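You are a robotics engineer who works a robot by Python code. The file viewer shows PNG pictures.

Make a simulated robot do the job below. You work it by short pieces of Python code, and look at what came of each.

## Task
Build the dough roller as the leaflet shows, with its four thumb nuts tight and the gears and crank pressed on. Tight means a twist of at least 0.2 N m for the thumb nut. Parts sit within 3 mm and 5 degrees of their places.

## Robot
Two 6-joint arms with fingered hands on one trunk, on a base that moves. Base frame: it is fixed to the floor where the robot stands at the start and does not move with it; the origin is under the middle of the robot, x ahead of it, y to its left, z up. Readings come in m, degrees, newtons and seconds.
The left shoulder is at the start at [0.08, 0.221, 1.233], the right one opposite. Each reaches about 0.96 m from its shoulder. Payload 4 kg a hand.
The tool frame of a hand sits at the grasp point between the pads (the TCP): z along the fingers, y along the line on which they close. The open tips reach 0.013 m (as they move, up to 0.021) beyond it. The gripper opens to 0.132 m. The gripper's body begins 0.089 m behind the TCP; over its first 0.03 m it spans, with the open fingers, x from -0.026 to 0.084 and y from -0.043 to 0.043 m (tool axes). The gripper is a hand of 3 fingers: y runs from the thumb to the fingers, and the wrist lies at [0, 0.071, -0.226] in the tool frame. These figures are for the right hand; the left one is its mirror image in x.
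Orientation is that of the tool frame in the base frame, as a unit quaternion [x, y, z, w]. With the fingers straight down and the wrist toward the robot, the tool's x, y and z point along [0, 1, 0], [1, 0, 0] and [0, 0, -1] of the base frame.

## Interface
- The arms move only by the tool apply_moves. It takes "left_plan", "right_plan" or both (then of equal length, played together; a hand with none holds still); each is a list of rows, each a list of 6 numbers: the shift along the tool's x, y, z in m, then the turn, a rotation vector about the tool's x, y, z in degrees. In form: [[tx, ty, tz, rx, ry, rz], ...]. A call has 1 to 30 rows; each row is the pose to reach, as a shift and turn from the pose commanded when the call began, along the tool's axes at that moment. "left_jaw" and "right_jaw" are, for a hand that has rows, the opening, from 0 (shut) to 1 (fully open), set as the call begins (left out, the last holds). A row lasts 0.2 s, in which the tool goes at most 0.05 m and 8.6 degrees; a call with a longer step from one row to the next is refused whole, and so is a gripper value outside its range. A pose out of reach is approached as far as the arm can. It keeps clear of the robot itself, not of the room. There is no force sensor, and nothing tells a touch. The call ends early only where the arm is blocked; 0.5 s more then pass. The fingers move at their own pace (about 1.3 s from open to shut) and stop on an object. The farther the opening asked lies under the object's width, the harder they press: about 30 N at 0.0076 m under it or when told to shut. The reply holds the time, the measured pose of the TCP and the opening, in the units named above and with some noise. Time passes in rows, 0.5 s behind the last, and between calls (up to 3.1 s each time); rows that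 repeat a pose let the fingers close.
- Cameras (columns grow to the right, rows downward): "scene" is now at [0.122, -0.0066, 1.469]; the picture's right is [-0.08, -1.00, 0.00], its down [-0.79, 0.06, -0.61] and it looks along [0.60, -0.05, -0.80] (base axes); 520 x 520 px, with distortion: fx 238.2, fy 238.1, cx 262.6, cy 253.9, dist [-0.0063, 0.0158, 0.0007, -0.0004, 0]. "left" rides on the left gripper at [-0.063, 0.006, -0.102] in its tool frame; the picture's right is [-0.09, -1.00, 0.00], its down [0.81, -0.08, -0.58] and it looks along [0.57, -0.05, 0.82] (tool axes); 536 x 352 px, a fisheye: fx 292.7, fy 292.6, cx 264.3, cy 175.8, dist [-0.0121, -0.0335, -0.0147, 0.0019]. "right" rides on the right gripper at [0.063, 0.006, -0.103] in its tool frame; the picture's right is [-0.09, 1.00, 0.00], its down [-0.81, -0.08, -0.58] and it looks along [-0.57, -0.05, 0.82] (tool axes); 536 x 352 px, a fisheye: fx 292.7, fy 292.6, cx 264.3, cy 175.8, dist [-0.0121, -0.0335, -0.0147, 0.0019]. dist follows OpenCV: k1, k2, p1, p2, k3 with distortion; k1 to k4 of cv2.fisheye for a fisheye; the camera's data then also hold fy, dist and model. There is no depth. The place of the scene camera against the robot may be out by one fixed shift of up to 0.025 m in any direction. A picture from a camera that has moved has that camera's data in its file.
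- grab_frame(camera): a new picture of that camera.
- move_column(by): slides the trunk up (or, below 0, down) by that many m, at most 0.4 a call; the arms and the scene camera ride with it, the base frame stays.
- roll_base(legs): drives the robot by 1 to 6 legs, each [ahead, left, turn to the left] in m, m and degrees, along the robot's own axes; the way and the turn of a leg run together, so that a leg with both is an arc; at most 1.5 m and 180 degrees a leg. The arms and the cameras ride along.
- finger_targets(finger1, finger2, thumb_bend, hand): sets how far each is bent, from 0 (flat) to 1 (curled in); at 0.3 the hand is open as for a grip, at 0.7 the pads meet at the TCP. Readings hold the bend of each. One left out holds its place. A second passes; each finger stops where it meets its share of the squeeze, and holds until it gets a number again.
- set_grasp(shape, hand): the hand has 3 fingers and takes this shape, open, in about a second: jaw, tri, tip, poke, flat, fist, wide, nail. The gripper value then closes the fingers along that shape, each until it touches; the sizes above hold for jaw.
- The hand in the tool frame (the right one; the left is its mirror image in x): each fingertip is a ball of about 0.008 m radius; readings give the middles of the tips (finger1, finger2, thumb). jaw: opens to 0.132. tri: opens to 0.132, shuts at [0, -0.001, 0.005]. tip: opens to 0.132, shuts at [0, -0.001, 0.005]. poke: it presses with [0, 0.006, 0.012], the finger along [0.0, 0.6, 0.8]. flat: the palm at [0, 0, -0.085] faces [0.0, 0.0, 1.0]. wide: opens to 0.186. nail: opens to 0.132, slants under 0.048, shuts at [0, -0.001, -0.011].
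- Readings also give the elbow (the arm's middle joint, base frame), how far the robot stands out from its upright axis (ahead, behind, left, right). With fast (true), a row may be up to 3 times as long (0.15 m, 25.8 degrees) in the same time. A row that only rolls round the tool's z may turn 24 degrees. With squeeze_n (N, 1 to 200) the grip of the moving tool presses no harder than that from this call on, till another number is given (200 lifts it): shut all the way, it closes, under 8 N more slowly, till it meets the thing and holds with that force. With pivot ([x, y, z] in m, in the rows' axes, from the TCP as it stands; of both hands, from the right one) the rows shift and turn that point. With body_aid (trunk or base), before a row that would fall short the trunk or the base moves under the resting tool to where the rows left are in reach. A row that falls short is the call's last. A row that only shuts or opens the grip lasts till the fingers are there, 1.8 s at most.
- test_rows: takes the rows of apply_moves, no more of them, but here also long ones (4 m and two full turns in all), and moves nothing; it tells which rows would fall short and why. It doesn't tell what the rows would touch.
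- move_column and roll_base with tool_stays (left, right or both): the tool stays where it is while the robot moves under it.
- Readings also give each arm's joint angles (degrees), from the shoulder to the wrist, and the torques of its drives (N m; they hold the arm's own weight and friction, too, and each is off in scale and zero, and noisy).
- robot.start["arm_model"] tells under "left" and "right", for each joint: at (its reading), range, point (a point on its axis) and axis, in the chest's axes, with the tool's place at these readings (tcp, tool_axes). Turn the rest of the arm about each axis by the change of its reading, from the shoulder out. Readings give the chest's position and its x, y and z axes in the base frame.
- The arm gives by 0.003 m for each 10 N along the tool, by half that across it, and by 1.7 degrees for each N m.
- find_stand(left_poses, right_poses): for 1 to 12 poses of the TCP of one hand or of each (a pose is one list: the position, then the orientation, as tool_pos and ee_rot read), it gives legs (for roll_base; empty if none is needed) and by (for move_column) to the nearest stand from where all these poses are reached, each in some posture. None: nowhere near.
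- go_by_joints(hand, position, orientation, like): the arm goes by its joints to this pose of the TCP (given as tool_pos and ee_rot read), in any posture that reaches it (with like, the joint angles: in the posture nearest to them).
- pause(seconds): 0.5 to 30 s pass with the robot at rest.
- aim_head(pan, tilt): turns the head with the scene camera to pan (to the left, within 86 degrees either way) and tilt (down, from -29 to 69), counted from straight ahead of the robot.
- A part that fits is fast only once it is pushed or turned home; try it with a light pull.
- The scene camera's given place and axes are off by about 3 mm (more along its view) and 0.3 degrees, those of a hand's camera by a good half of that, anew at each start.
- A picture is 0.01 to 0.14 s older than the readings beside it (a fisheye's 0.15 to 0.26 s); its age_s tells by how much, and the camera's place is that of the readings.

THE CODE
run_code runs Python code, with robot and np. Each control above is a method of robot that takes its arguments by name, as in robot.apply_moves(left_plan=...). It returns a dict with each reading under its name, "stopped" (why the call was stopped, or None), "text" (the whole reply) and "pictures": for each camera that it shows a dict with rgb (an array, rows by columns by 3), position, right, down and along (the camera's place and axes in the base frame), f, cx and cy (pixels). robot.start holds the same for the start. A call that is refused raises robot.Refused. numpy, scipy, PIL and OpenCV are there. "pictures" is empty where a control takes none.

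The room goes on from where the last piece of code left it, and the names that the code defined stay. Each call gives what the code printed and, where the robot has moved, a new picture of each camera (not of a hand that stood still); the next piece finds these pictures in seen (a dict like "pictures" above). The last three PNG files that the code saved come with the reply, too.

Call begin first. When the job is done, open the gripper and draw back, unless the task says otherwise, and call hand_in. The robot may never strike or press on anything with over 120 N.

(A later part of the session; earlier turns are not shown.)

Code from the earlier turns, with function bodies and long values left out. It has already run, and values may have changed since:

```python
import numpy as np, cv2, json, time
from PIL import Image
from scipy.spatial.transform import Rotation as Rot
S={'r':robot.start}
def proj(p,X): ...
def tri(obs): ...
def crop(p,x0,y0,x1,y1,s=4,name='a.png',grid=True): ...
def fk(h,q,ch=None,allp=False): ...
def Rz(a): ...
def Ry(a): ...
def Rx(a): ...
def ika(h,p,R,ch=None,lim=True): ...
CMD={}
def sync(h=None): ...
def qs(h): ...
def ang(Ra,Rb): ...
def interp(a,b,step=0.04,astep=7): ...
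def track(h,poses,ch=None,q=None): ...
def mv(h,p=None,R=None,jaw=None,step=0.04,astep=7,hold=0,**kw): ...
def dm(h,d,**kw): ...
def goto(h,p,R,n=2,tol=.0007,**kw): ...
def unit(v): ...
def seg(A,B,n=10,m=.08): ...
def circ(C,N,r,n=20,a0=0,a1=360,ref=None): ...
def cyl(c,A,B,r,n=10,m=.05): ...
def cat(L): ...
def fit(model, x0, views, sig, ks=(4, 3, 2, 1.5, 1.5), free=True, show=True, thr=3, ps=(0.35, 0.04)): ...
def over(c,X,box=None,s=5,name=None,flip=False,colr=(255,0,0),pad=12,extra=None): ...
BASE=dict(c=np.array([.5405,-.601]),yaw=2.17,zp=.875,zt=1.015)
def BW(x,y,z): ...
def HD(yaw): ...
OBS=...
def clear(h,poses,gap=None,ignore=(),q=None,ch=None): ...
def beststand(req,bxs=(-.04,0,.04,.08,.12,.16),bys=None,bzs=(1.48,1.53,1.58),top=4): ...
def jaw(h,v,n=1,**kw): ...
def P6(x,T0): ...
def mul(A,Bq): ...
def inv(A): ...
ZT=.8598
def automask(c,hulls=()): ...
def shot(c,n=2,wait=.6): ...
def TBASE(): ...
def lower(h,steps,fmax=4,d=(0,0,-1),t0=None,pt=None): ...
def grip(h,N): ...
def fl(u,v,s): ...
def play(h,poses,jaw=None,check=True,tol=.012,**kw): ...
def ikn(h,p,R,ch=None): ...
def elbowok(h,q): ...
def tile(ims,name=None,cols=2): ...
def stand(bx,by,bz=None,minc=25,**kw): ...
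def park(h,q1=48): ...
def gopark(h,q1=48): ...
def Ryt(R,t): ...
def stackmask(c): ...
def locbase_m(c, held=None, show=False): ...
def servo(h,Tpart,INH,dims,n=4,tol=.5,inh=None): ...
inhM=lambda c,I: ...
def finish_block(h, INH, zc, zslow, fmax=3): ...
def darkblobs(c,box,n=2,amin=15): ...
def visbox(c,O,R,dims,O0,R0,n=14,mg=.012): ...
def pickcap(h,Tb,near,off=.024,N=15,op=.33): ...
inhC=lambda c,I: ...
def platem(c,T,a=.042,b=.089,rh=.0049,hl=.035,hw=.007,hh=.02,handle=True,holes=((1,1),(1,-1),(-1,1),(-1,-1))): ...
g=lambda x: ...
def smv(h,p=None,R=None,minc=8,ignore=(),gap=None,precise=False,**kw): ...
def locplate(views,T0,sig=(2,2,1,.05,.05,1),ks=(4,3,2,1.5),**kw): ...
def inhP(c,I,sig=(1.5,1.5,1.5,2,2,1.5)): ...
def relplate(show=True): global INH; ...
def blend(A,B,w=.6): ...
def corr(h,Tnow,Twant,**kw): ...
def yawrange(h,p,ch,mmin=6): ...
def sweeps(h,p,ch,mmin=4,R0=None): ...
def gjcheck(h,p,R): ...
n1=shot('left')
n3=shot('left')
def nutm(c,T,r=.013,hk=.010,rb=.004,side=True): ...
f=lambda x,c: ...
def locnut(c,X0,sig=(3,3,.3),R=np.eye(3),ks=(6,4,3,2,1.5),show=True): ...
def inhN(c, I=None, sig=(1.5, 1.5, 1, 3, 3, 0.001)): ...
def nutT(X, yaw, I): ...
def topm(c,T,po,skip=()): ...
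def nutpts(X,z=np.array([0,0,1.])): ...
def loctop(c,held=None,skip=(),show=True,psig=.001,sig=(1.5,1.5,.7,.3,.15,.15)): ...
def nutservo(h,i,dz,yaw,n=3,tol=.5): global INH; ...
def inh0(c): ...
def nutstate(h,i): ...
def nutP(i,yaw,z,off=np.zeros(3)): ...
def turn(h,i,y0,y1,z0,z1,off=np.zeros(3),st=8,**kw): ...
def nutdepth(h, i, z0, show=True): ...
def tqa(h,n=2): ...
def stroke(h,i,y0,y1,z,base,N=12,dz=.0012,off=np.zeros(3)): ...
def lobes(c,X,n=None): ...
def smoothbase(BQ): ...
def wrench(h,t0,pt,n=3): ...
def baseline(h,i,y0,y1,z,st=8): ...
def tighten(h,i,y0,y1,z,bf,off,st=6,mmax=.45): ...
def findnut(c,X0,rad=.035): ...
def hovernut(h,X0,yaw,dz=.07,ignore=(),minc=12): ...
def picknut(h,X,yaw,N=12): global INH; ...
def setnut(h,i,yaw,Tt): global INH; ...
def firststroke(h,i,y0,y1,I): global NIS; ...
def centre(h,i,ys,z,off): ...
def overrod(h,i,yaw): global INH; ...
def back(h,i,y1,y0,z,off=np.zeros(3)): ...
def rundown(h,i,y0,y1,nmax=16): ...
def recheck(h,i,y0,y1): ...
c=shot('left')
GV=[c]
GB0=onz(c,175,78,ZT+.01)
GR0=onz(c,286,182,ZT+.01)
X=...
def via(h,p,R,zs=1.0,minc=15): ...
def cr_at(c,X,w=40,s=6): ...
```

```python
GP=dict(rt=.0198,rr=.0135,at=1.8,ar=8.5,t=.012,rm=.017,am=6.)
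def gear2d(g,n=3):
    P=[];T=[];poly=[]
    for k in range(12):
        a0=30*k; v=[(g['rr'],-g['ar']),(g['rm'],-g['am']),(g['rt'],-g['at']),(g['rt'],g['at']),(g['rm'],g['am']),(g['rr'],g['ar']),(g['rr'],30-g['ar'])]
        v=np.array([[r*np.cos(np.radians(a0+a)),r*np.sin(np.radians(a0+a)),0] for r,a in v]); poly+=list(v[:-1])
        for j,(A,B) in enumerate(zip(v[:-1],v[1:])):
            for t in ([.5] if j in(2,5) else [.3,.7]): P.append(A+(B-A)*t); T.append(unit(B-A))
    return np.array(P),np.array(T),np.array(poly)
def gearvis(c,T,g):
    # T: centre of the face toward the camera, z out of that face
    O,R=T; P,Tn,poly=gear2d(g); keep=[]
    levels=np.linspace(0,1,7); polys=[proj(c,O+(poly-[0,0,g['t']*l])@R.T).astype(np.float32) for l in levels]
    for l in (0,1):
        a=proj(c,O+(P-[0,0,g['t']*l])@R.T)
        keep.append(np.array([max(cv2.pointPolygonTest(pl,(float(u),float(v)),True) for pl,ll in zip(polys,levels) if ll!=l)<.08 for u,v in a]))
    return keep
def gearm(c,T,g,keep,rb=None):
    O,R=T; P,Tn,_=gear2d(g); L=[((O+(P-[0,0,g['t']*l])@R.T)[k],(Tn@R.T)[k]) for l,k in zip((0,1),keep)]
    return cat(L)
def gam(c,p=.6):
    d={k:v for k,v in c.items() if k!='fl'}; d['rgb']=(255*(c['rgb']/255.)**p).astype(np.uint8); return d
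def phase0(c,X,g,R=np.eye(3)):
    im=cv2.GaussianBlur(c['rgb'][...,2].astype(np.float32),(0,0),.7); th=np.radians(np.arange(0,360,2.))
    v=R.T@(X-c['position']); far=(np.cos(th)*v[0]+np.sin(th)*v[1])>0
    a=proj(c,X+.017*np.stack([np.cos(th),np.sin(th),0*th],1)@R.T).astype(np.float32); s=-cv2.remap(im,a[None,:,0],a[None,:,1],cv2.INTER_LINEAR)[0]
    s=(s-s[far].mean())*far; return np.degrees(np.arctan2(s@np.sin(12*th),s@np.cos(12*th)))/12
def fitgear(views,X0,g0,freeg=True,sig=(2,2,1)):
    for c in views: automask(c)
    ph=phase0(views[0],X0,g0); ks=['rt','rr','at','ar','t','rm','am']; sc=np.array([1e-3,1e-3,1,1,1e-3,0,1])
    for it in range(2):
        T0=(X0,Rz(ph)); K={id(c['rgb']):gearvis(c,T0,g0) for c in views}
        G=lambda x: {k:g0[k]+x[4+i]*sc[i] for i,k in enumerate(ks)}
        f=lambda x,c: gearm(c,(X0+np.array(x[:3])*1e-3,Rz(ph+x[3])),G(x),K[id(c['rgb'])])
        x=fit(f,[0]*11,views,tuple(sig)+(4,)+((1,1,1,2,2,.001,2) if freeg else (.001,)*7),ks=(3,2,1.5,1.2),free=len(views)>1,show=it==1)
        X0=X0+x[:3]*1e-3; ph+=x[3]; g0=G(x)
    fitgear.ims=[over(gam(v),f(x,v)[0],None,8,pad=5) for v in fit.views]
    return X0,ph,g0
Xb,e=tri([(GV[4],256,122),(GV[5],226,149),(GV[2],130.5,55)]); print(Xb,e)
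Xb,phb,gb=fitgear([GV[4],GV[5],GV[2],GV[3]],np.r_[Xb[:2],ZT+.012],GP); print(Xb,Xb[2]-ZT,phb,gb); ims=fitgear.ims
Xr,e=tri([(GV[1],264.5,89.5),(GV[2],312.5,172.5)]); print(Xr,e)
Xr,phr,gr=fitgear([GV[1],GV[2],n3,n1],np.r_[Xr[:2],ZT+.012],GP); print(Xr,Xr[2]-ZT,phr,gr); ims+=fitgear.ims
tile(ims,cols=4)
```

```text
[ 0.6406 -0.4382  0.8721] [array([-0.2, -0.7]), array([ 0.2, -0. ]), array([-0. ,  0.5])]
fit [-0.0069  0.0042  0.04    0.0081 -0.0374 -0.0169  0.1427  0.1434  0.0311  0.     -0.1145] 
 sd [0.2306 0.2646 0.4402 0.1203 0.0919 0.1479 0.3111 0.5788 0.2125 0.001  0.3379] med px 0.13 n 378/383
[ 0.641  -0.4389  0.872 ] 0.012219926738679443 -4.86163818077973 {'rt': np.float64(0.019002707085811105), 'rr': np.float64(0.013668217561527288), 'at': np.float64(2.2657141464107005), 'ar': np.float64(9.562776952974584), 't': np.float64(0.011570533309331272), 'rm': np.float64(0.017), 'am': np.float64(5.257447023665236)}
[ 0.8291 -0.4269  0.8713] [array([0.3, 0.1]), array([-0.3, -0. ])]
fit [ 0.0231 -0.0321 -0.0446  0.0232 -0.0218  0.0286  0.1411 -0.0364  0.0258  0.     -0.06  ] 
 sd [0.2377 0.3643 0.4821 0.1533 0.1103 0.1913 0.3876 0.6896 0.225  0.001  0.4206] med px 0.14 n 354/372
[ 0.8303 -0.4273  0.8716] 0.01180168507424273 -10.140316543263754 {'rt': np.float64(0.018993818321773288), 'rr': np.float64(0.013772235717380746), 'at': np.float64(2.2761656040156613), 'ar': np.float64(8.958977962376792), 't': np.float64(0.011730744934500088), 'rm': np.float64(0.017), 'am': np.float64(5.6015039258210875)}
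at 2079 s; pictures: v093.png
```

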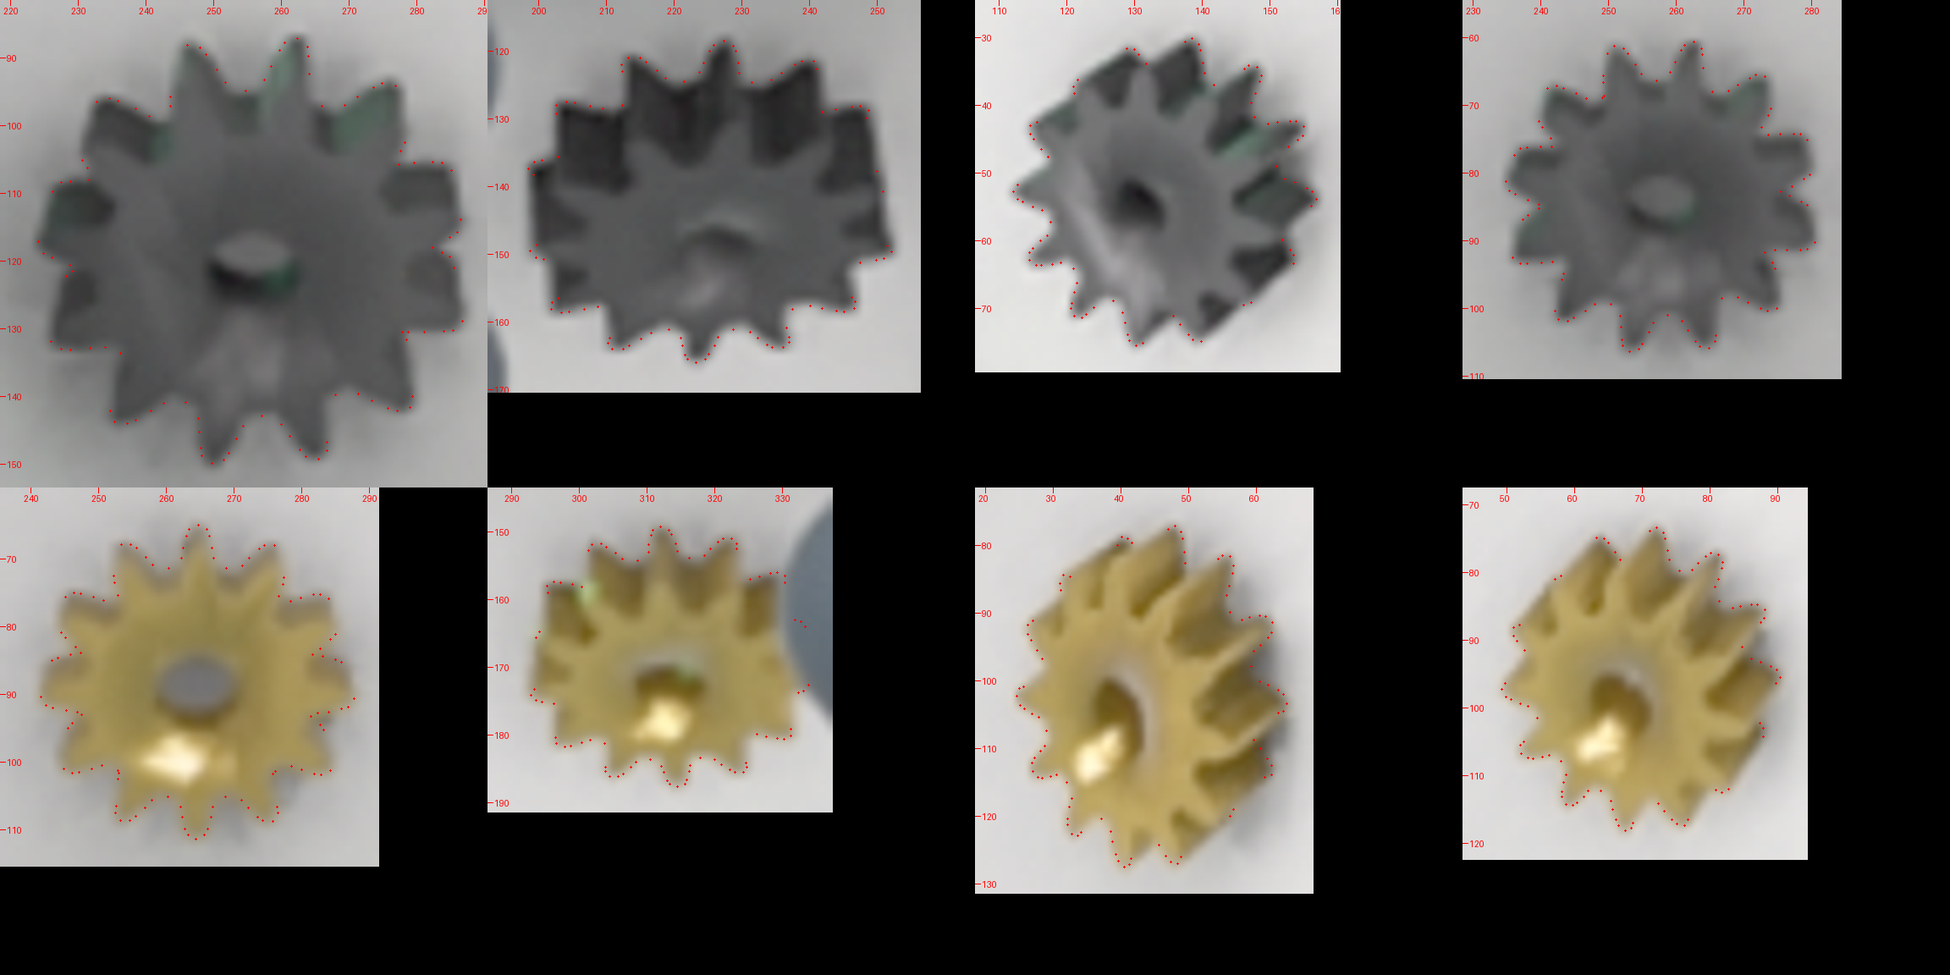

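```python
GP={k:float((gb[k]+gr[k])/2) for k in gb}; GP['t']=.0118
RB=Rz(BASE['yaw'])
def SIDE(phi):
    y=np.array([np.cos(np.radians(phi)),0,np.sin(np.radians(phi))]); z=np.array([0,1.,0]); return RB@np.stack([np.cross(y,z),y,z],1)
ZU,ZL=.9715,.9377
def ikall(h,p,R,ch): 
    o=[(q,min(m,elbowok(h,q))) for q,m in ika(h,p,R,ch)]; return sorted(o,key=lambda x:-x[1])
out=[]
for phi in (0,15,30,45,60,75,90):
  best=[]
  for bx in (-.1,-.05,0,.05,.1,.15,.2,.25):
    for by in (-.72,-.65,-.58,-.5,-.42):
      for bz in (1.2,1.3,1.4,1.5,1.57):
        ch=(np.array([bx,by,bz]),np.eye(3)); ms=[]
        for p in (BW(0,-.10,ZU),BW(0,-.18,ZL)):
            o=ikall('right',p,SIDE(phi),ch); ms.append(o[0] if o else (None,-1))
        best.append((round(min(m[1] for m in ms)),bx,by,bz,None if ms[0][0] is None else np.round(ms[0][0]).astype(int).tolist()))
  best.sort(key=lambda x:-x[0]); print(phi,best[:3])
  print('    ',clear('right',[(BW(0,-.105,ZL),SIDE(phi))],.035,ignore=('roller','roller2'),ch=(np.array(best[0][1:4]),np.eye(3))))
```

```text
0 [(-1, -0.1, -0.72, 1.2, None), (-1, -0.1, -0.72, 1.3, None), (-1, -0.1, -0.72, 1.4, None)]
     [(-2, 'nut3'), (-1, 'nut1'), (3, 'stackR')]
15 [(-1, -0.1, -0.72, 1.2, None), (-1, -0.1, -0.72, 1.3, None), (-1, -0.1, -0.72, 1.4, None)]
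     [(-2, 'nut3'), (-1, 'nut1'), (3, 'stackR')]
30 [(6, 0.15, -0.72, 1.57, [-2, 11, 0, 49, 54, -109, -66]), (2, 0.2, -0.72, 1.57, [-3, 2, 0, 61, 55, -110, -63]), (-1, -0.1, -0.72, 1.2, None)]
     [(-2, 'nut3'), (-1, 'nut1'), (3, 'stackR')]
45 [(12, 0.15, -0.72, 1.57, [-3, 7, 0, 58, 52, -102, -75]), (8, 0.2, -0.72, 1.57, [-3, -2, 0, 68, 52, -103, -73]), (7, 0.05, -0.72, 1.5, [-2, 19, 0, 53, 53, -108, -68])]
     [(-2, 'nut3'), (-1, 'nut1'), (3, 'stackR')]
60 [(22, 0.1, -0.72, 1.57, [-2, 12, 0, 53, 50, -93, -86]), (18, 0.15, -0.72, 1.57, [-3, 3, 0, 64, 50, -95, -84]), (16, 0.1, -0.65, 1.57, [8, 13, 0, 52, 45, -99, -92])]
     [(-1, 'nut1'), (-1, 'nut3'), (3, 'stackR')]
75 [(28, 0.1, -0.72, 1.57, [-2, 8, 0, 59, 50, -85, -96]), (25, 0, -0.72, 1.5, [-2, 21, 0, 53, 50, -90, -90]), (25, 0.15, -0.72, 1.57, [-3, 0, 0, 70, 50, -86, -94])]
     [(-1, 'nut1'), (3, 'stackR'), (3, 'top')]
90 [(35, 0.1, -0.72, 1.57, [-2, 5, 0, 64, 52, -77, -106]), (32, 0.15, -0.72, 1.57, [-3, -3, 0, 73, 52, -77, -105]), (31, 0, -0.72, 1.5, [-2, 18, 0, 60, 51, -82, -100])]
     [(0, 'nut1'), (0, 'nut3'), (3, 'stackR')]
at 2079 s; pictures: none, as the robot has not moved
```

```python
smv('left',CMD['left'][0]+[0,0,.1],minc=12)
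p,R=park('left',40); print(p,clear('left',interp(CMD['left'],(p,R),.02,5)),track('left',interp(CMD['left'],(p,R),.02,5))[1])
for y in (220,250): 
    print(y,beststand([('right',[(Xb+[0,0,.003],HD(y)),(Xb+[0,0,.12],HD(y))])],bxs=(0,.05,.1),bys=(-.45,-.35,-.25),bzs=(1.5,1.57),top=2))
    print(clear('right',[(Xb+[0,0,.003],HD(y))],.046,ch=(np.array([.05,-.3,1.55]),np.eye(3)),ignore=('table',)))
```

```text
[ 0.4969 -0.0954  1.1084] [(64, 'nut0'), (73, 'nut2'), (74, 'rod0')] 12.18191815113039
(39, 0, -0.25, 1.57, [42, 39])
(37, 0.05, -0.25, 1.57, [50, 37])
220 (39, 0, -0.25, 1.57, [42, 39])
[(1, 'crankhub'), (14, 'plate'), (18, 'nut0')]
(44, 0.1, -0.45, 1.57, [56, 44])
(39, 0, -0.45, 1.5, [43, 39])
250 (44, 0.1, -0.45, 1.57, [56, 44])
[(7, 'plate'), (14, 'stand'), (20, 'nut0')]
at 2080 s; pictures: scene, left
```

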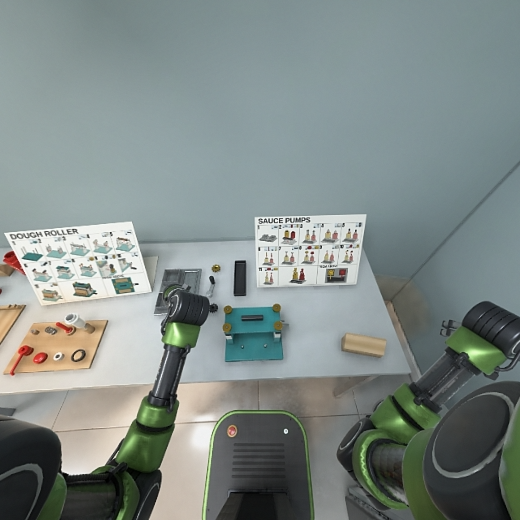

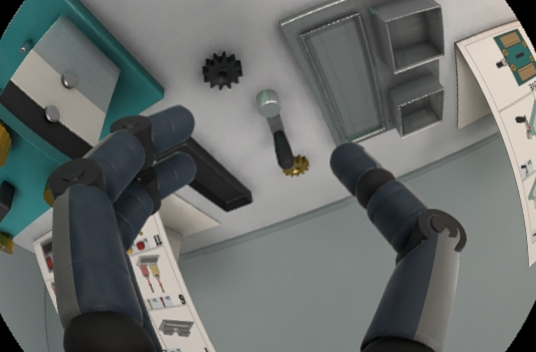

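```python
gopark('left',40)
stand(.05,-.45,1.57)
for y in (250,280): print(y,ikn('right',Xb+[0,0,.003],HD(y))[1],ikn('right',Xb+[0,0,.08],HD(y))[1],clear('right',[(Xb+[0,0,.003],HD(y))],.04,ignore=('table',)))
smv('right',[.55,-.70,1.16],Ry(-15)@HD(240),minc=30)
smv('right',[.641,-.439,1.06],HD(250),minc=20); jaw('right',.33)
smv('right',[.641,-.439,.935],HD(250),minc=15)
def locgear(c,X0,ph,R0=np.eye(3),sig=(3,3,.3,3),show=True):
    automask(c)
    for it in range(2):
        K=gearvis(c,(X0,R0@Rz(ph)),GP); f=lambda x,c: gearm(c,(X0+np.array(x[:3])*1e-3,R0@Rz(ph+x[3])),GP,K)
        x=fit(f,[0]*4,[c],sig,ks=(4,3,2,1.5) if it==0 else (2,1.5),free=False,show=show and it==1); im=over(gam(c),f(x,c)[0],None,6,pad=15); X0=X0+x[:3]*1e-3; ph+=x[3]
    locgear.im=im; return X0,ph
c=shot('right'); X,ph=locgear(c,Xb,phb); print(X,ph); tile([locgear.im])
```

```text
ride [(116, 'pumpR'), (178, 'ramp2')]
base [0.0509, -0.4515, -0.2] [0.0491, -0.4518, 1.5675] [1.0, -0.0044, -0.0016] [0.416, 0.29, 0.587, 0.624]
250 39.25958814766267 51.64826455087544 [(9, 'plate'), (15, 'stand'), (21, 'nut0')]
280 -1 35.47300944632269 [(9, 'plate'), (11, 'stand'), (32, 'tray')]
Traceback (most recent call last):
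  File "code187", line 4, in <module>
    smv('right',[.55,-.70,1.16],Ry(-15)@HD(240),minc=30)
    ~~~^^^^^^^^^^^^^^^^^^^^^^^^^^^^^^^^^^^^^^^^^^^^^^^^^
  File "code118", line 7, in smv
    return goto(h,p,R,**kw) if precise else mv(h,p,R,**kw)
                                            ~~^^^^^^^^^^^^
  File "code7", line 43, in mv
    return play(h,interp(CMD[h],(p,R),step,astep)+[(p,R)]*hold,jaw,**kw)
  File "code74", line 6, in play
    if q is None: raise Exception('not reachable at row %d of %d'%(m,len(poses)))
                  ^^^^^^^^^^^^^^^^^^^^^^^^^^^^^^^^^^^^^^^^^^^^^^^^^^^^^^^^^^^^^^^
Exception: not reachable at row 10 of 25
at 2087 s; pictures: scene, right, left
```

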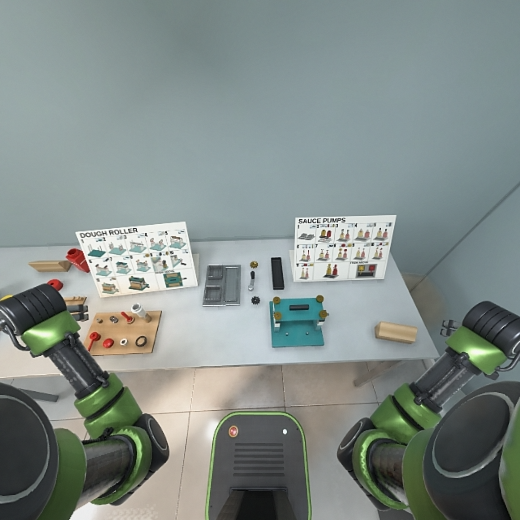

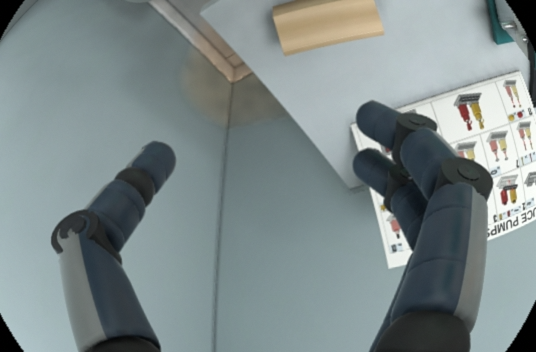

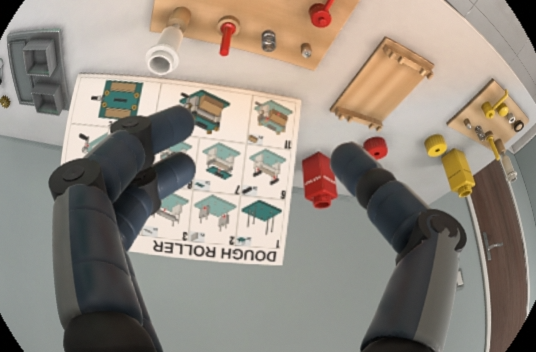

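```python
def jpath(h,p,R,q=None):
    q0=qs(h)
    if q is None:
        o=ika(h,np.array(p,float),R); q=min(o,key=lambda x:np.abs(x[0]-q0).max())[0]
    N=120; P=[fk(h,q0+(q-q0)*t) for t in np.linspace(0,1,N+1)]
    e0=CMD[h][0]-P[0][0]; r0=Rot.from_matrix(CMD[h][1]@P[0][1].T).as_rotvec()
    P=[(a+e0*(1-k/N),Rot.from_rotvec(r0*(1-k/N)).as_matrix()@b) for k,(a,b) in enumerate(P)]; P[-1]=(np.array(p,float),R)
    out=[]; last=CMD[h]
    for k in range(1,N+1):
        if k==N or np.linalg.norm(P[k+1][0]-last[0])>.035 or ang(P[k+1][1],last[1])>7: out.append(P[k]); last=P[k]
    return out,q
def jmv(h,p,R,minc=15,ignore=(),gap=None,q=None):
    sync(h); P,q=jpath(h,p,R,q); c=clear(h,P,gap,ignore)
    if c[0][0]<minc: raise Exception('too close %s'%c)
    return play(h,P)
jmv('right',[.641,-.439,1.06],HD(250),minc=20); jaw('right',.33)
smv('right',[.641,-.439,.935],HD(250),minc=15)
def locgear(c,X0,ph,R0=np.eye(3),sig=(3,3,.3,3),show=True):
    automask(c)
    for it in range(2):
        K=gearvis(c,(X0,R0@Rz(ph)),GP); f=lambda x,c: gearm(c,(X0+np.array(x[:3])*1e-3,R0@Rz(ph+x[3])),GP,K)
        x=fit(f,[0]*4,[c],sig,ks=(4,3,2,1.5) if it==0 else (2,1.5),free=False,show=show and it==1); im=over(gam(c),f(x,c)[0],None,6,pad=15); X0=X0+x[:3]*1e-3; ph+=x[3]
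    locgear.im=im; return X0,ph
c=shot('right'); X,ph=locgear(c,Xb,phb); print(X,ph); tile([locgear.im])
```

```text
Traceback (most recent call last):
  File "code188", line 16, in <module>
    jmv('right',[.641,-.439,1.06],HD(250),minc=20); jaw('right',.33)
    ~~~^^^^^^^^^^^^^^^^^^^^^^^^^^^^^^^^^^^^^^^^^^^
  File "code188", line 15, in jmv
    return play(h,P)
  File "code74", line 6, in play
    if q is None: raise Exception('not reachable at row %d of %d'%(m,len(poses)))
                  ^^^^^^^^^^^^^^^^^^^^^^^^^^^^^^^^^^^^^^^^^^^^^^^^^^^^^^^^^^^^^^^
Exception: not reachable at row 18 of 38
at 2087 s; pictures: none, as the robot has not moved
```

```python
print(qs('right')); print(ika('right',np.array([.641,-.439,1.06]),HD(250))); print(ika('right',np.array([.641,-.439,1.0]),HD(250)))
q,m=ikn('right',np.array([.641,-.439,1.06]),HD(250)); P,q=jpath('right',np.array([.641,-.439,1.06]),HD(250),q); print(len(P),track('right',P),clear('right',P))
```

```text
[  48.5   -3.7    0.   131.7  -29.3  -89.1 -114.8]
[(array([-19.0832,  22.4262,   0.    ,  82.2593,  30.6628, -78.7524, 129.7925]), np.float64(36.247645119307435)), (array([ -19.0832,   22.4262,    0.    ,   82.2593, -149.3426,   78.7525,  -50.206 ]), np.float64(14.65741281596226))]
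[(array([-19.0779,  21.8072,   0.    ,  73.1761,  32.0586, -70.4641, 124.5553]), np.float64(44.53594064964324)), (array([ -19.0779,   21.8072,    0.    ,   73.1761, -147.9471,   70.4642,  -55.4424]), np.float64(16.052913706589862))]
40 (array([-19.0832,  22.4262,   0.    ,  82.2593,  30.6628, -78.7524, 129.7925]), np.float64(16.738798495578862)) [(49, 'nut0'), (60, 'rod0'), (64, 'top')]
at 2087 s; pictures: none, as the robot has not moved
```

```python
for y in (70,100):
    b=beststand([('right',[(Xb+[0,0,.003],HD(y)),(Xb+[0,0,.15],HD(y))])],bxs=(0,.05,.1),bys=(-.45,-.3,-.2,-.1,0),bzs=(1.5,1.57),top=3)
    print(y,clear('right',[(Xb+[0,0,.003],HD(y))],.042,ch=(np.array(b[1:4]),np.eye(3)),ignore=('table',)))
```

```text
(16, 0.1, 0, 1.57, [38, 16])
(11, 0.05, -0.1, 1.57, [24, 11])
(11, 0.05, 0, 1.5, [30, 11])
70 [(10, 'crankhub'), (10, 'stand'), (11, 'plate')]
(35, 0.05, 0, 1.57, [36, 35])
(33, 0.1, 0, 1.57, [54, 33])
(29, 0, 0, 1.5, [40, 29])
100 [(9, 'stand'), (16, 'plate'), (24, 'nut0')]
at 2087 s; pictures: none, as the robot has not moved
```

```python
stand(.05,-.1,1.57)
q,m=ikn('right',np.array([.641,-.439,1.03]),HD(100)); print(q,m)
jmv('right',[.641,-.439,1.03],HD(100),minc=15,q=q); jaw('right',.33)
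smv('right',[.641,-.439,.935],HD(100),minc=15)
def locgear(c,X0,ph,R0=np.eye(3),sig=(3,3,.3,3),show=True):
    automask(c)
    for it in range(2):
        K=gearvis(c,(X0,R0@Rz(ph)),GP); f=lambda x,c: gearm(c,(X0+np.array(x[:3])*1e-3,R0@Rz(ph+x[3])),GP,K)
        x=fit(f,[0]*4,[c],sig,ks=(4,3,2,1.5) if it==0 else (2,1.5),free=False,show=show and it==1); im=over(gam(c),f(x,c)[0],None,6,pad=15); X0=X0+x[:3]*1e-3; ph+=x[3]
    locgear.im=im; return X0,ph
c=shot('right'); X,ph=locgear(c,Xb,phb); print(X,ph); tile([locgear.im])
```

```text
ride [(192, 'pumpR'), (168, 'nut3')]
base [0.0497, -0.0987, -0.3] [0.0508, -0.1018, 1.5694] [1.0, -0.0076, -0.0013] [0.415, 0.29, 0.585, 0.626]
[   4.905    19.4787    0.       81.3953  -38.4674  -88.7081 -108.7251] 26.2918936054362
fit [ 0.0604  0.0028 -0.1666 -0.0025] 
 sd [0.1151 0.0604 0.2727 0.17  ] med px 0.15 n 101/101
[ 0.6408 -0.4387  0.8717] -4.7529023122827425
at 2095 s; pictures: scene, right, left, v094.png
```

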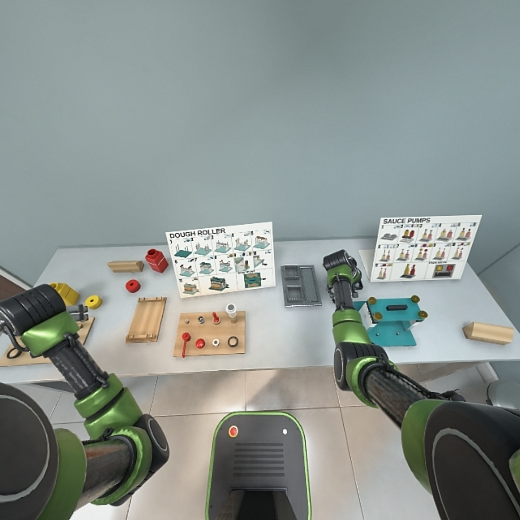

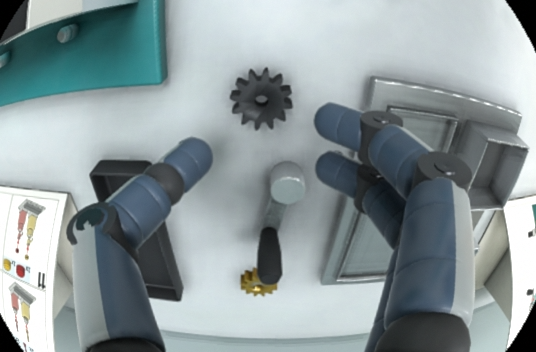

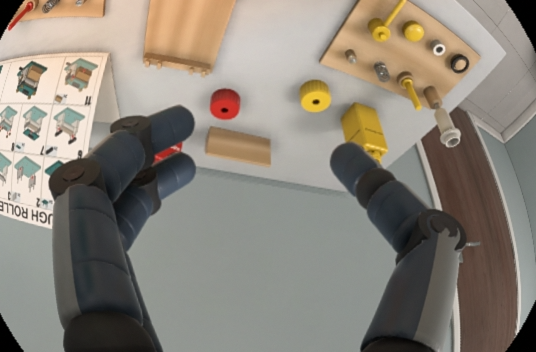

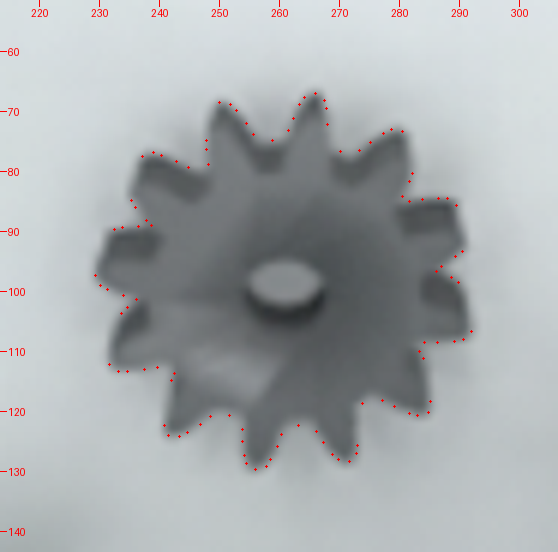

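```python
def downgear(h,X,ph,yaw0,jw=.315):
    yaw=yaw0+((ph+15-yaw0+15)%30-15); R=HD(yaw); GN=np.array([0,.001,0]); jaw(h,jw)
    p=X-R@GN; p[2]=ZT+.034; goto(h,p,R,step=.015)
    c=shot(h); X,ph=locgear(c,X,ph,show=False); CMD[h]=c['T']; p=X-R@GN; p[2]=ZT+.019
    mv(h,p,R,step=.006); lower(h,[.002,.0015,.001,.001,.001,.001],fmax=2)
    c=shot(h); X,ph=locgear(c,X,ph); e=c['T'][1].T@(X-c['T'][0]); print('gear in tool',np.round(e*1000,1),'tcp over table %.4f'%(c['T'][0][2]-ZT),S['r'][h+'_fingertips'])
    return X,ph,yaw
X,ph,yaw=downgear('right',X,ph,100); tile([locgear.im])
```

```text
z 0.8768 err [-0.1  1.7  0.9] F [-0.4 -0.  -0.4] [ 0.13 -0.01  0.06]
z 0.8753 err [-0.2  2.1  0.4] F [-0.2 -0.1 -0.8] [0.13 0.01 0.09]
z 0.8743 err [-0.6  0.9  0.5] F [-0.4 -0.4 -0.9] [ 0.16 -0.03  0.08]
z 0.8733 err [-1.   1.4  0.4] F [-0.5 -0.3  0.4] [ 0.06 -0.01  0.09]
z 0.8723 err [-1.   1.6  1.8] F [-1.4  1.3  3.5] [-0.02 -0.02  0.06]
contact
fit [-0.0093 -0.0019  0.0203 -0.0056] 
 sd [0.1364 0.0488 0.2199 0.142 ] med px 0.12 n 82/87
gear in tool [-0.7 -0.6  2.5] tcp over table 0.0144 [[0.0124, 0.0292, 0.0064], [-0.0125, 0.0277, 0.005], [0.0001, -0.0289, 0.0047]]
at 2104 s; pictures: scene, right, v095.png
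```

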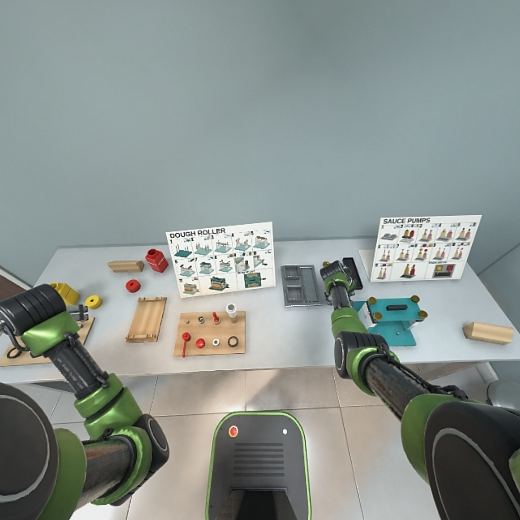

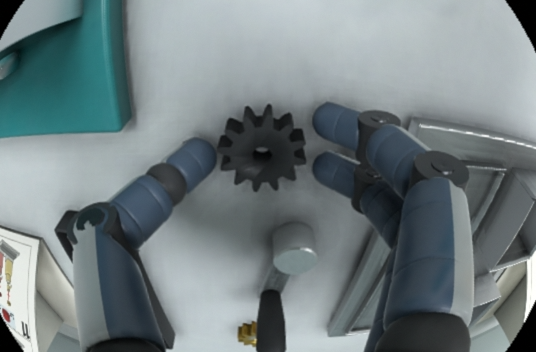

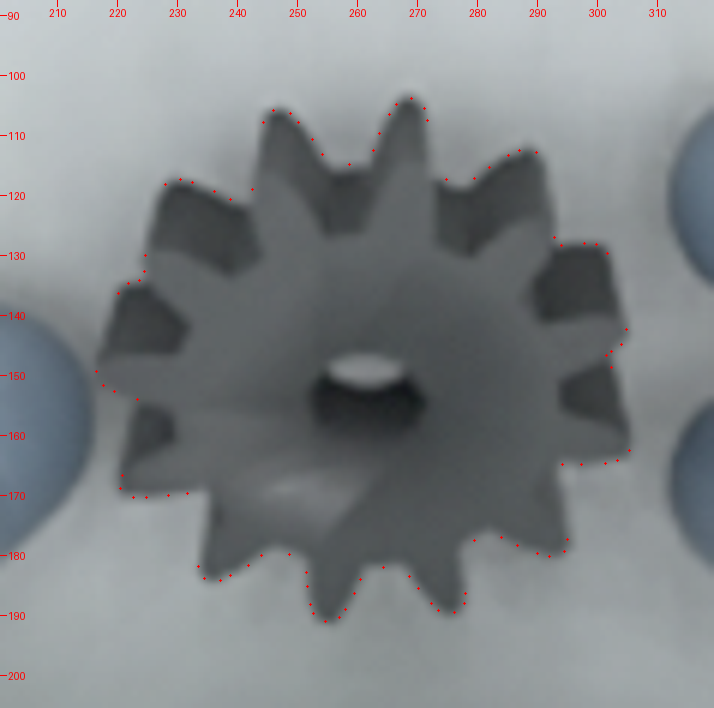

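```python
def inhG(c,I,sig=(1.5,1.5,.6,3,3,3),show=True):
    tips=np.array(S['r'][c['cam']+'_fingertips']); automask(c); T0=mul(c['T'],I)
    K=gearvis(c,T0,GP); f=lambda x,c: gearm(c,P6(x,T0),GP,K)
    x=fit(f,[0]*6,[c],sig,ks=(5,4,3,2,1.5),free=False,show=False); K=gearvis(c,P6(x,T0),GP)
    f2=lambda y,c: f(y,c); 
    T1=P6(x,T0); f=lambda x,c: gearm(c,P6(x,T1),GP,K); x=fit(f,[0]*6,[c],np.array(sig)*.6,ks=(2,1.5),free=False,show=show)
    inhG.im=over(gam(c),f(x,c)[0],None,6,pad=20)
    I=mul(inv(c['T']),P6(x,T1)); print('gear in hand',np.round(I[0]*1000,2),'axis deg',np.round(np.degrees(I[1][:2,2]),1),'phase %.1f'%(np.degrees(np.arctan2(I[1][1,0],I[1][0,0]))%30)); return I
dm('right',[0,-.0012,.001],step=.004)
grip('right',10); c=shot('right'); I0=inhG(c,mul(inv(c['T']),(X,Rz(ph)))); im0=inhG.im
dm('right',[0,0,.025],step=.008); c=shot('right'); INH=inhG(c,I0); print(S['r']['right_fingertips']); tile([im0,inhG.im])
```

```text
gap 0.029 [[0.0126, 0.0236, 0.0047], [-0.0117, 0.0235, 0.0056], [0.0003, -0.0219, 0.0022]]
fit [-0.0382  0.0153  0.0638 -0.1619  0.008  -0.0575] 
 sd [0.1799 0.0935 0.2787 0.7874 0.9637 0.3398] med px 0.08 n 57/90
gear in hand [0.38 3.17 2.13] axis deg [0.6 1.2] phase 14.9
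fit [ 0.0113  0.0071 -0.0218 -0.0516 -0.014  -0.0431] 
 sd [0.1728 0.0825 0.2751 0.6882 0.9212 0.292 ] med px 0.11 n 61/93
gear in hand [0.39 3.22 2.21] axis deg [0.4 1.7] phase 15.0
[[0.0126, 0.0236, 0.0047], [-0.0117, 0.0235, 0.0056], [0.0003, -0.0219, 0.0022]]
at 2109 s; pictures: scene, right, v096.png
```

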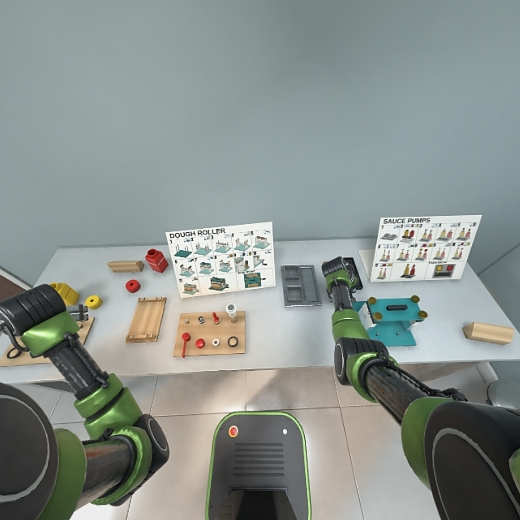

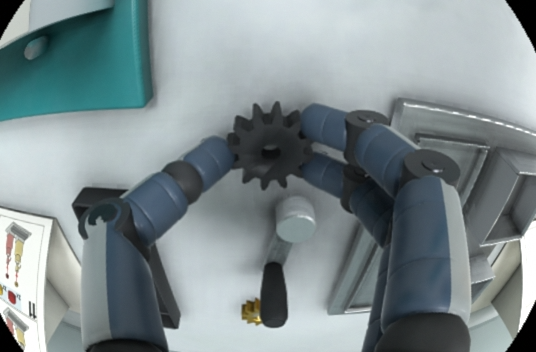

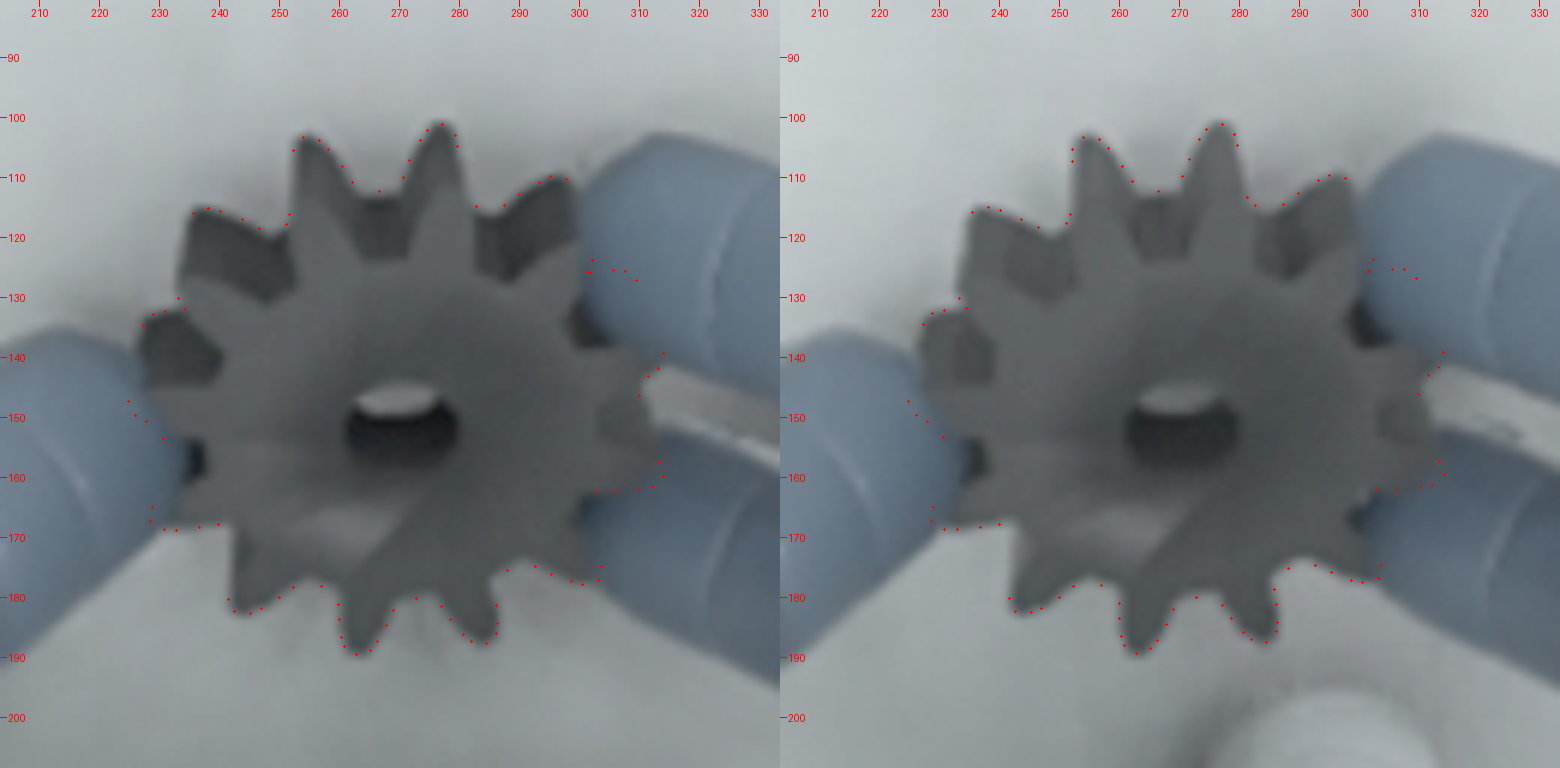

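```python
smv('right',CMD['right'][0]+[0,0,.09],minc=8); smv('right',[.57,-.40,1.10],Ry(-12)@HD(110),minc=12)
stand(.08,-.715,1.575)
def gearT(yb,z,phi,I,xb=0):
    # tool pose that has the gear's outer face centre at base (xb,yb,z), its axis along the shafts
    R=SIDE(phi); a=R@I[1][:,2]; v=np.cross(a,RB@[0,-1,0]); R=Rot.from_rotvec(v).as_matrix()@R
    return BW(xb,yb,z)-R@I[0],R
T=gearT(-.185,ZU+.02,70,INH); q,m=ikn('right',*T); print(q,m,qs('right'),CMD['right'][0])
P,_=jpath('right',*T,q); print(clear('right',P),len(P),np.array([p for p,_ in P]).min(0))
```

```text
ride [(189, 'pumpR'), (72, 'handle')]
base [0.0732, -0.718, -1.2] [0.0773, -0.7131, 1.5743] [0.9998, -0.019, -0.0016] [0.545, 0.29, 0.59, 0.361]
[   9.2572   16.0027    0.       49.3462   46.3623  -96.0694 -101.3588] 18.930600658970434 [   1.9    1.4    0.   115.7  -36.1  -88.2 -116.5] [ 0.5895 -1.0236  1.1069]
[(33, 'ramp2'), (53, 'roller'), (53, 'table')] 16 [ 0.5443 -1.0048  0.9623]
at 2116 s; pictures: scene, right, left
```

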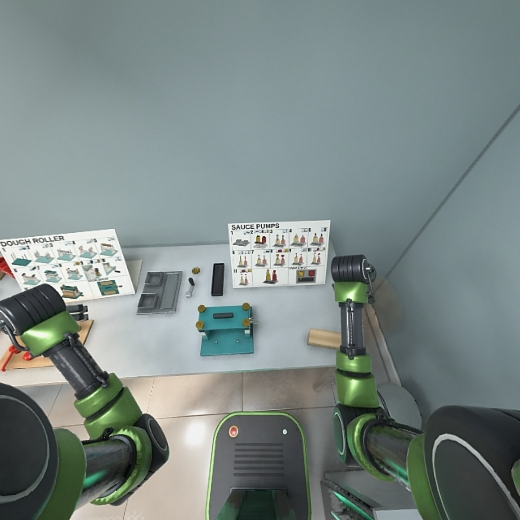

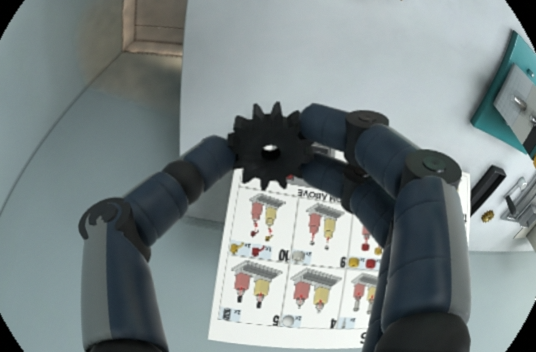

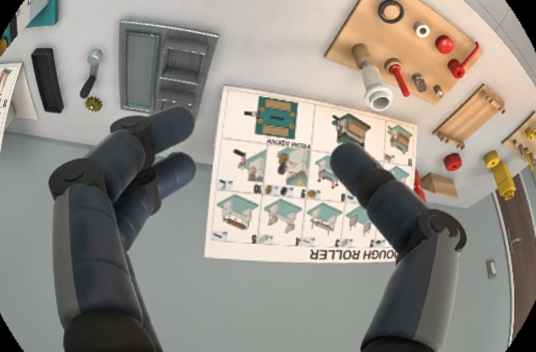

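```python
OBS['ramp2']=((.49,-.99),2,(.03,.07),.928)
jmv('right',*T,minc=15,q=q)
c=shot('right'); INH=inhG(c,INH); im=inhG.im
smv('right',*gearT(-.165,ZU,70,INH),minc=12)
c=shot('right'); INH=inhG(c,INH)
tile([Image.fromarray(c['rgb']).resize((1340,880),Image.LANCZOS),inhG.im])
```

```text
fit [ 0.0172  0.0287 -0.0007  0.003   0.045  -0.0295] 
 sd [0.2111 0.4011 0.1144 0.7804 0.3139 1.0081] med px 0.17 n 54/91
gear in hand [0.61 2.94 2.35] axis deg [0.9 0.9] phase 15.1
fit [ 0.0189  0.0311 -0.0092  0.0061  0.0035  0.0267] 
 sd [0.2026 0.4033 0.1186 0.7742 0.2987 0.9989] med px 0.15 n 54/90
gear in hand [0.37 2.94 2.62] axis deg [0.7 0.9] phase 15.1
at 2123 s; pictures: scene, right, v097.png
```

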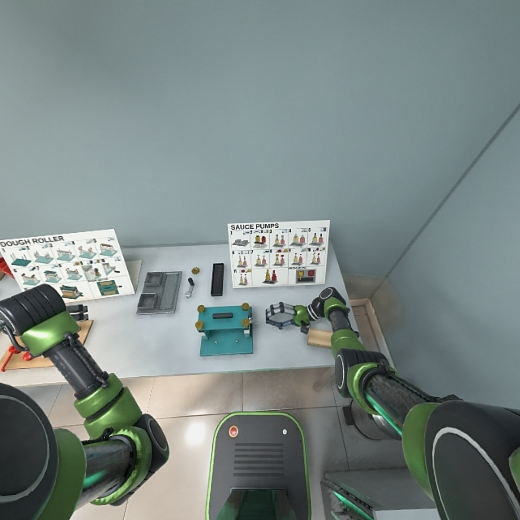

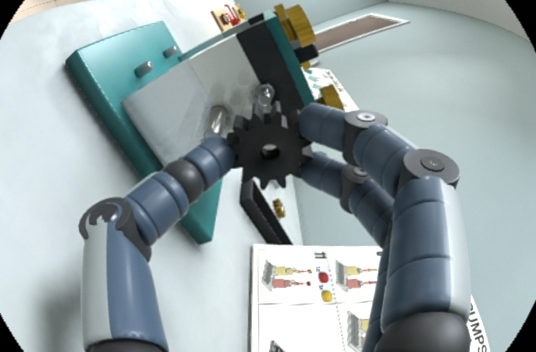

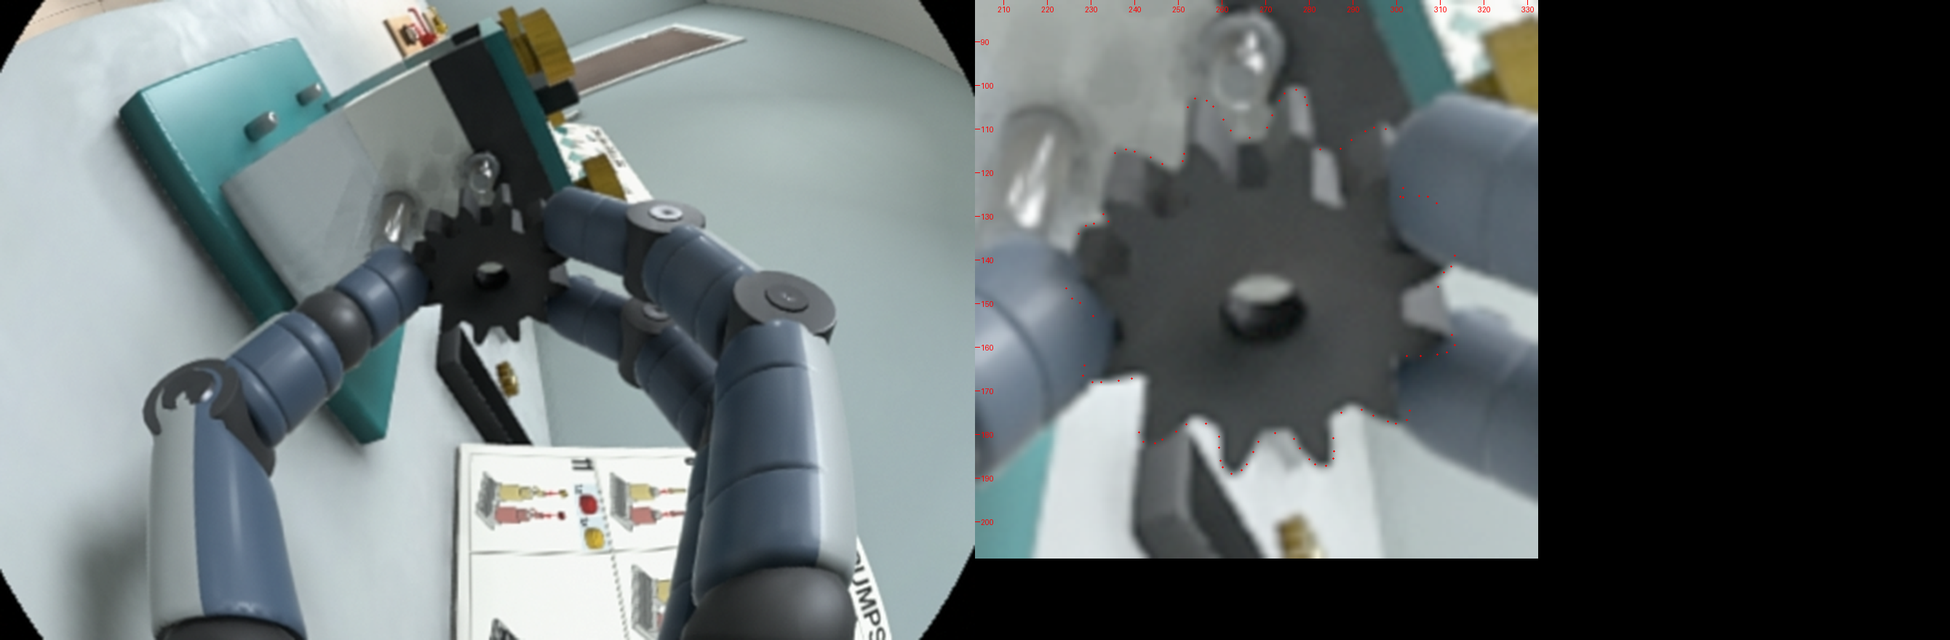

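```python
def fingerpts(h,T,tips=None):
    tips=np.array(S['r'][h+'_fingertips']) if tips is None else tips; L=[]
    for t in tips:
        s=np.sign(t[1]); g=abs(t[1])-.008; k=np.array([t[0],s*min(.075,g*.72+.028),-.010]); k2=np.array([t[0],s*min(.072,.05+g*.42),-.035])
        L+=[np.r_[t+(k-t)*u,.0082+.0008*u] for u in np.linspace(0,1,6)]+[np.r_[k+(k2-k)*u,.009+.003*u] for u in np.linspace(.2,1,5)]
    L=np.array(L); return T[0]+L[:,:3]@T[1].T,L[:,3]
def dcylY(X,r,z,rad,y0,y1,x=0):
    l=(X-BW(0,0,0))@RB; dr_=np.hypot(l[:,0]-x,l[:,2]-z)-rad; dy=np.maximum(y0-l[:,1],l[:,1]-y1); v=np.stack([dr_,dy],1)
    return round(float((np.linalg.norm(np.maximum(v,0),axis=1)+np.minimum(v.max(1),0)-r).min()*1000),1)
for phi in (45,50,55,60,120,125,130,135):
    T=gearT(-.103,ZU,phi,INH); X,r=fingerpts('right',T)
    print(phi,'stub',dcylY(X,r,ZL,.005,-.121,-.089),'margin',round(ikn('right',*T)[1]),round(ikn('right',*gearT(-.16,ZU,phi,INH))[1]),clear('right',[T],.03,ignore=('roller','roller2')))
```

```text
45 stub 10.2 margin 19 -1 [(-2, 'nut3'), (0, 'nut1'), (3, 'stackR')]
50 stub 7.9 margin 21 18 [(-2, 'nut3'), (0, 'nut1'), (3, 'stackR')]
55 stub 5.5 margin 23 19 [(-1, 'nut3'), (0, 'nut1'), (3, 'stackR')]
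60 stub 2.9 margin 25 20 [(0, 'nut1'), (0, 'nut3'), (3, 'stackR')]
120 stub 3.9 margin 33 29 [(-1, 'nut3'), (0, 'nut1'), (3, 'stackR')]
125 stub 6.5 margin 28 24 [(-1, 'nut1'), (-1, 'nut3'), (3, 'stackR')]
130 stub 8.9 margin 22 18 [(-1, 'nut1'), (-1, 'nut3'), (3, 'stackR')]
135 stub 11.2 margin 15 12 [(-1, 'nut1'), (-1, 'nut3'), (3, 'stackR')]
at 2123 s; pictures: none, as the robot has not moved
```

```python
SV=[]
for xb,yb,zz in ((.025,-.15,ZU-.005),(.0,-.15,ZU+.02),(.035,-.15,ZU+.02)):
    T=gearT(yb,zz,52,INH,xb); print(ikn('right',*T)[1]); smv('right',*T,minc=6); SV.append(shot('right'))
def sidem(c,T,su=(0,0,0),sl=(0,0,0),stubs=True,lower_stub=True):
    O,R=T; Wd=lambda *p:O+R@np.array(p); y=-.089; L=[]
    L+=[seg(Wd(-.042,y,.9715),Wd(-.008,y,.9715),10),seg(Wd(.042,y,.9715),Wd(.008,y,.9715),10),seg(Wd(-.042,y,.878),Wd(.042,y,.878),16)]
    for sx in (-1,1): L+=[seg(Wd(sx*.042,y,.88),Wd(sx*.042,y,.97),18)]
    L+=[seg(Wd(-.092,-.1,ZT+.0005),Wd(.092,-.1,ZT+.0005),20)]
    if stubs:
        su=np.array(su)*1e-3; sl=np.array(sl)*1e-3; ax=R[:,1]
        L+=[circ(Wd(su[0],-.104+su[1],ZU+su[2]),ax,.0031,14),cyl(c,Wd(su[0],-.092,ZU+su[2]),Wd(su[0],-.102,ZU+su[2]),.004,5)]
        L+=[circ(Wd(sl[0],-.121+sl[1],ZL+sl[2]),ax,.0041,14),cyl(c,Wd(sl[0],-.092,ZL+sl[2]),Wd(sl[0],-.119,ZL+sl[2]),.005,10)]
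    return cat(L)
tile([over(gam(c,.8),sidem(c,TBASE())[0],(130,0,370,210),4) for c in SV],cols=2)
```

```text
-1
Traceback (most recent call last):
  File "code197", line 3, in <module>
    T=gearT(yb,zz,52,INH,xb); print(ikn('right',*T)[1]); smv('right',*T,minc=6); SV.append(shot('right'))
                                                         ~~~^^^^^^^^^^^^^^^^^^^
  File "code118", line 7, in smv
    return goto(h,p,R,**kw) if precise else mv(h,p,R,**kw)
                                            ~~^^^^^^^^^^^^
  File "code7", line 43, in mv
    return play(h,interp(CMD[h],(p,R),step,astep)+[(p,R)]*hold,jaw,**kw)
  File "code74", line 6, in play
    if q is None: raise Exception('not reachable at row %d of %d'%(m,len(poses)))
                  ^^^^^^^^^^^^^^^^^^^^^^^^^^^^^^^^^^^^^^^^^^^^^^^^^^^^^^^^^^^^^^^
Exception: not reachable at row 2 of 3
at 2123 s; pictures: none, as the robot has not moved
```

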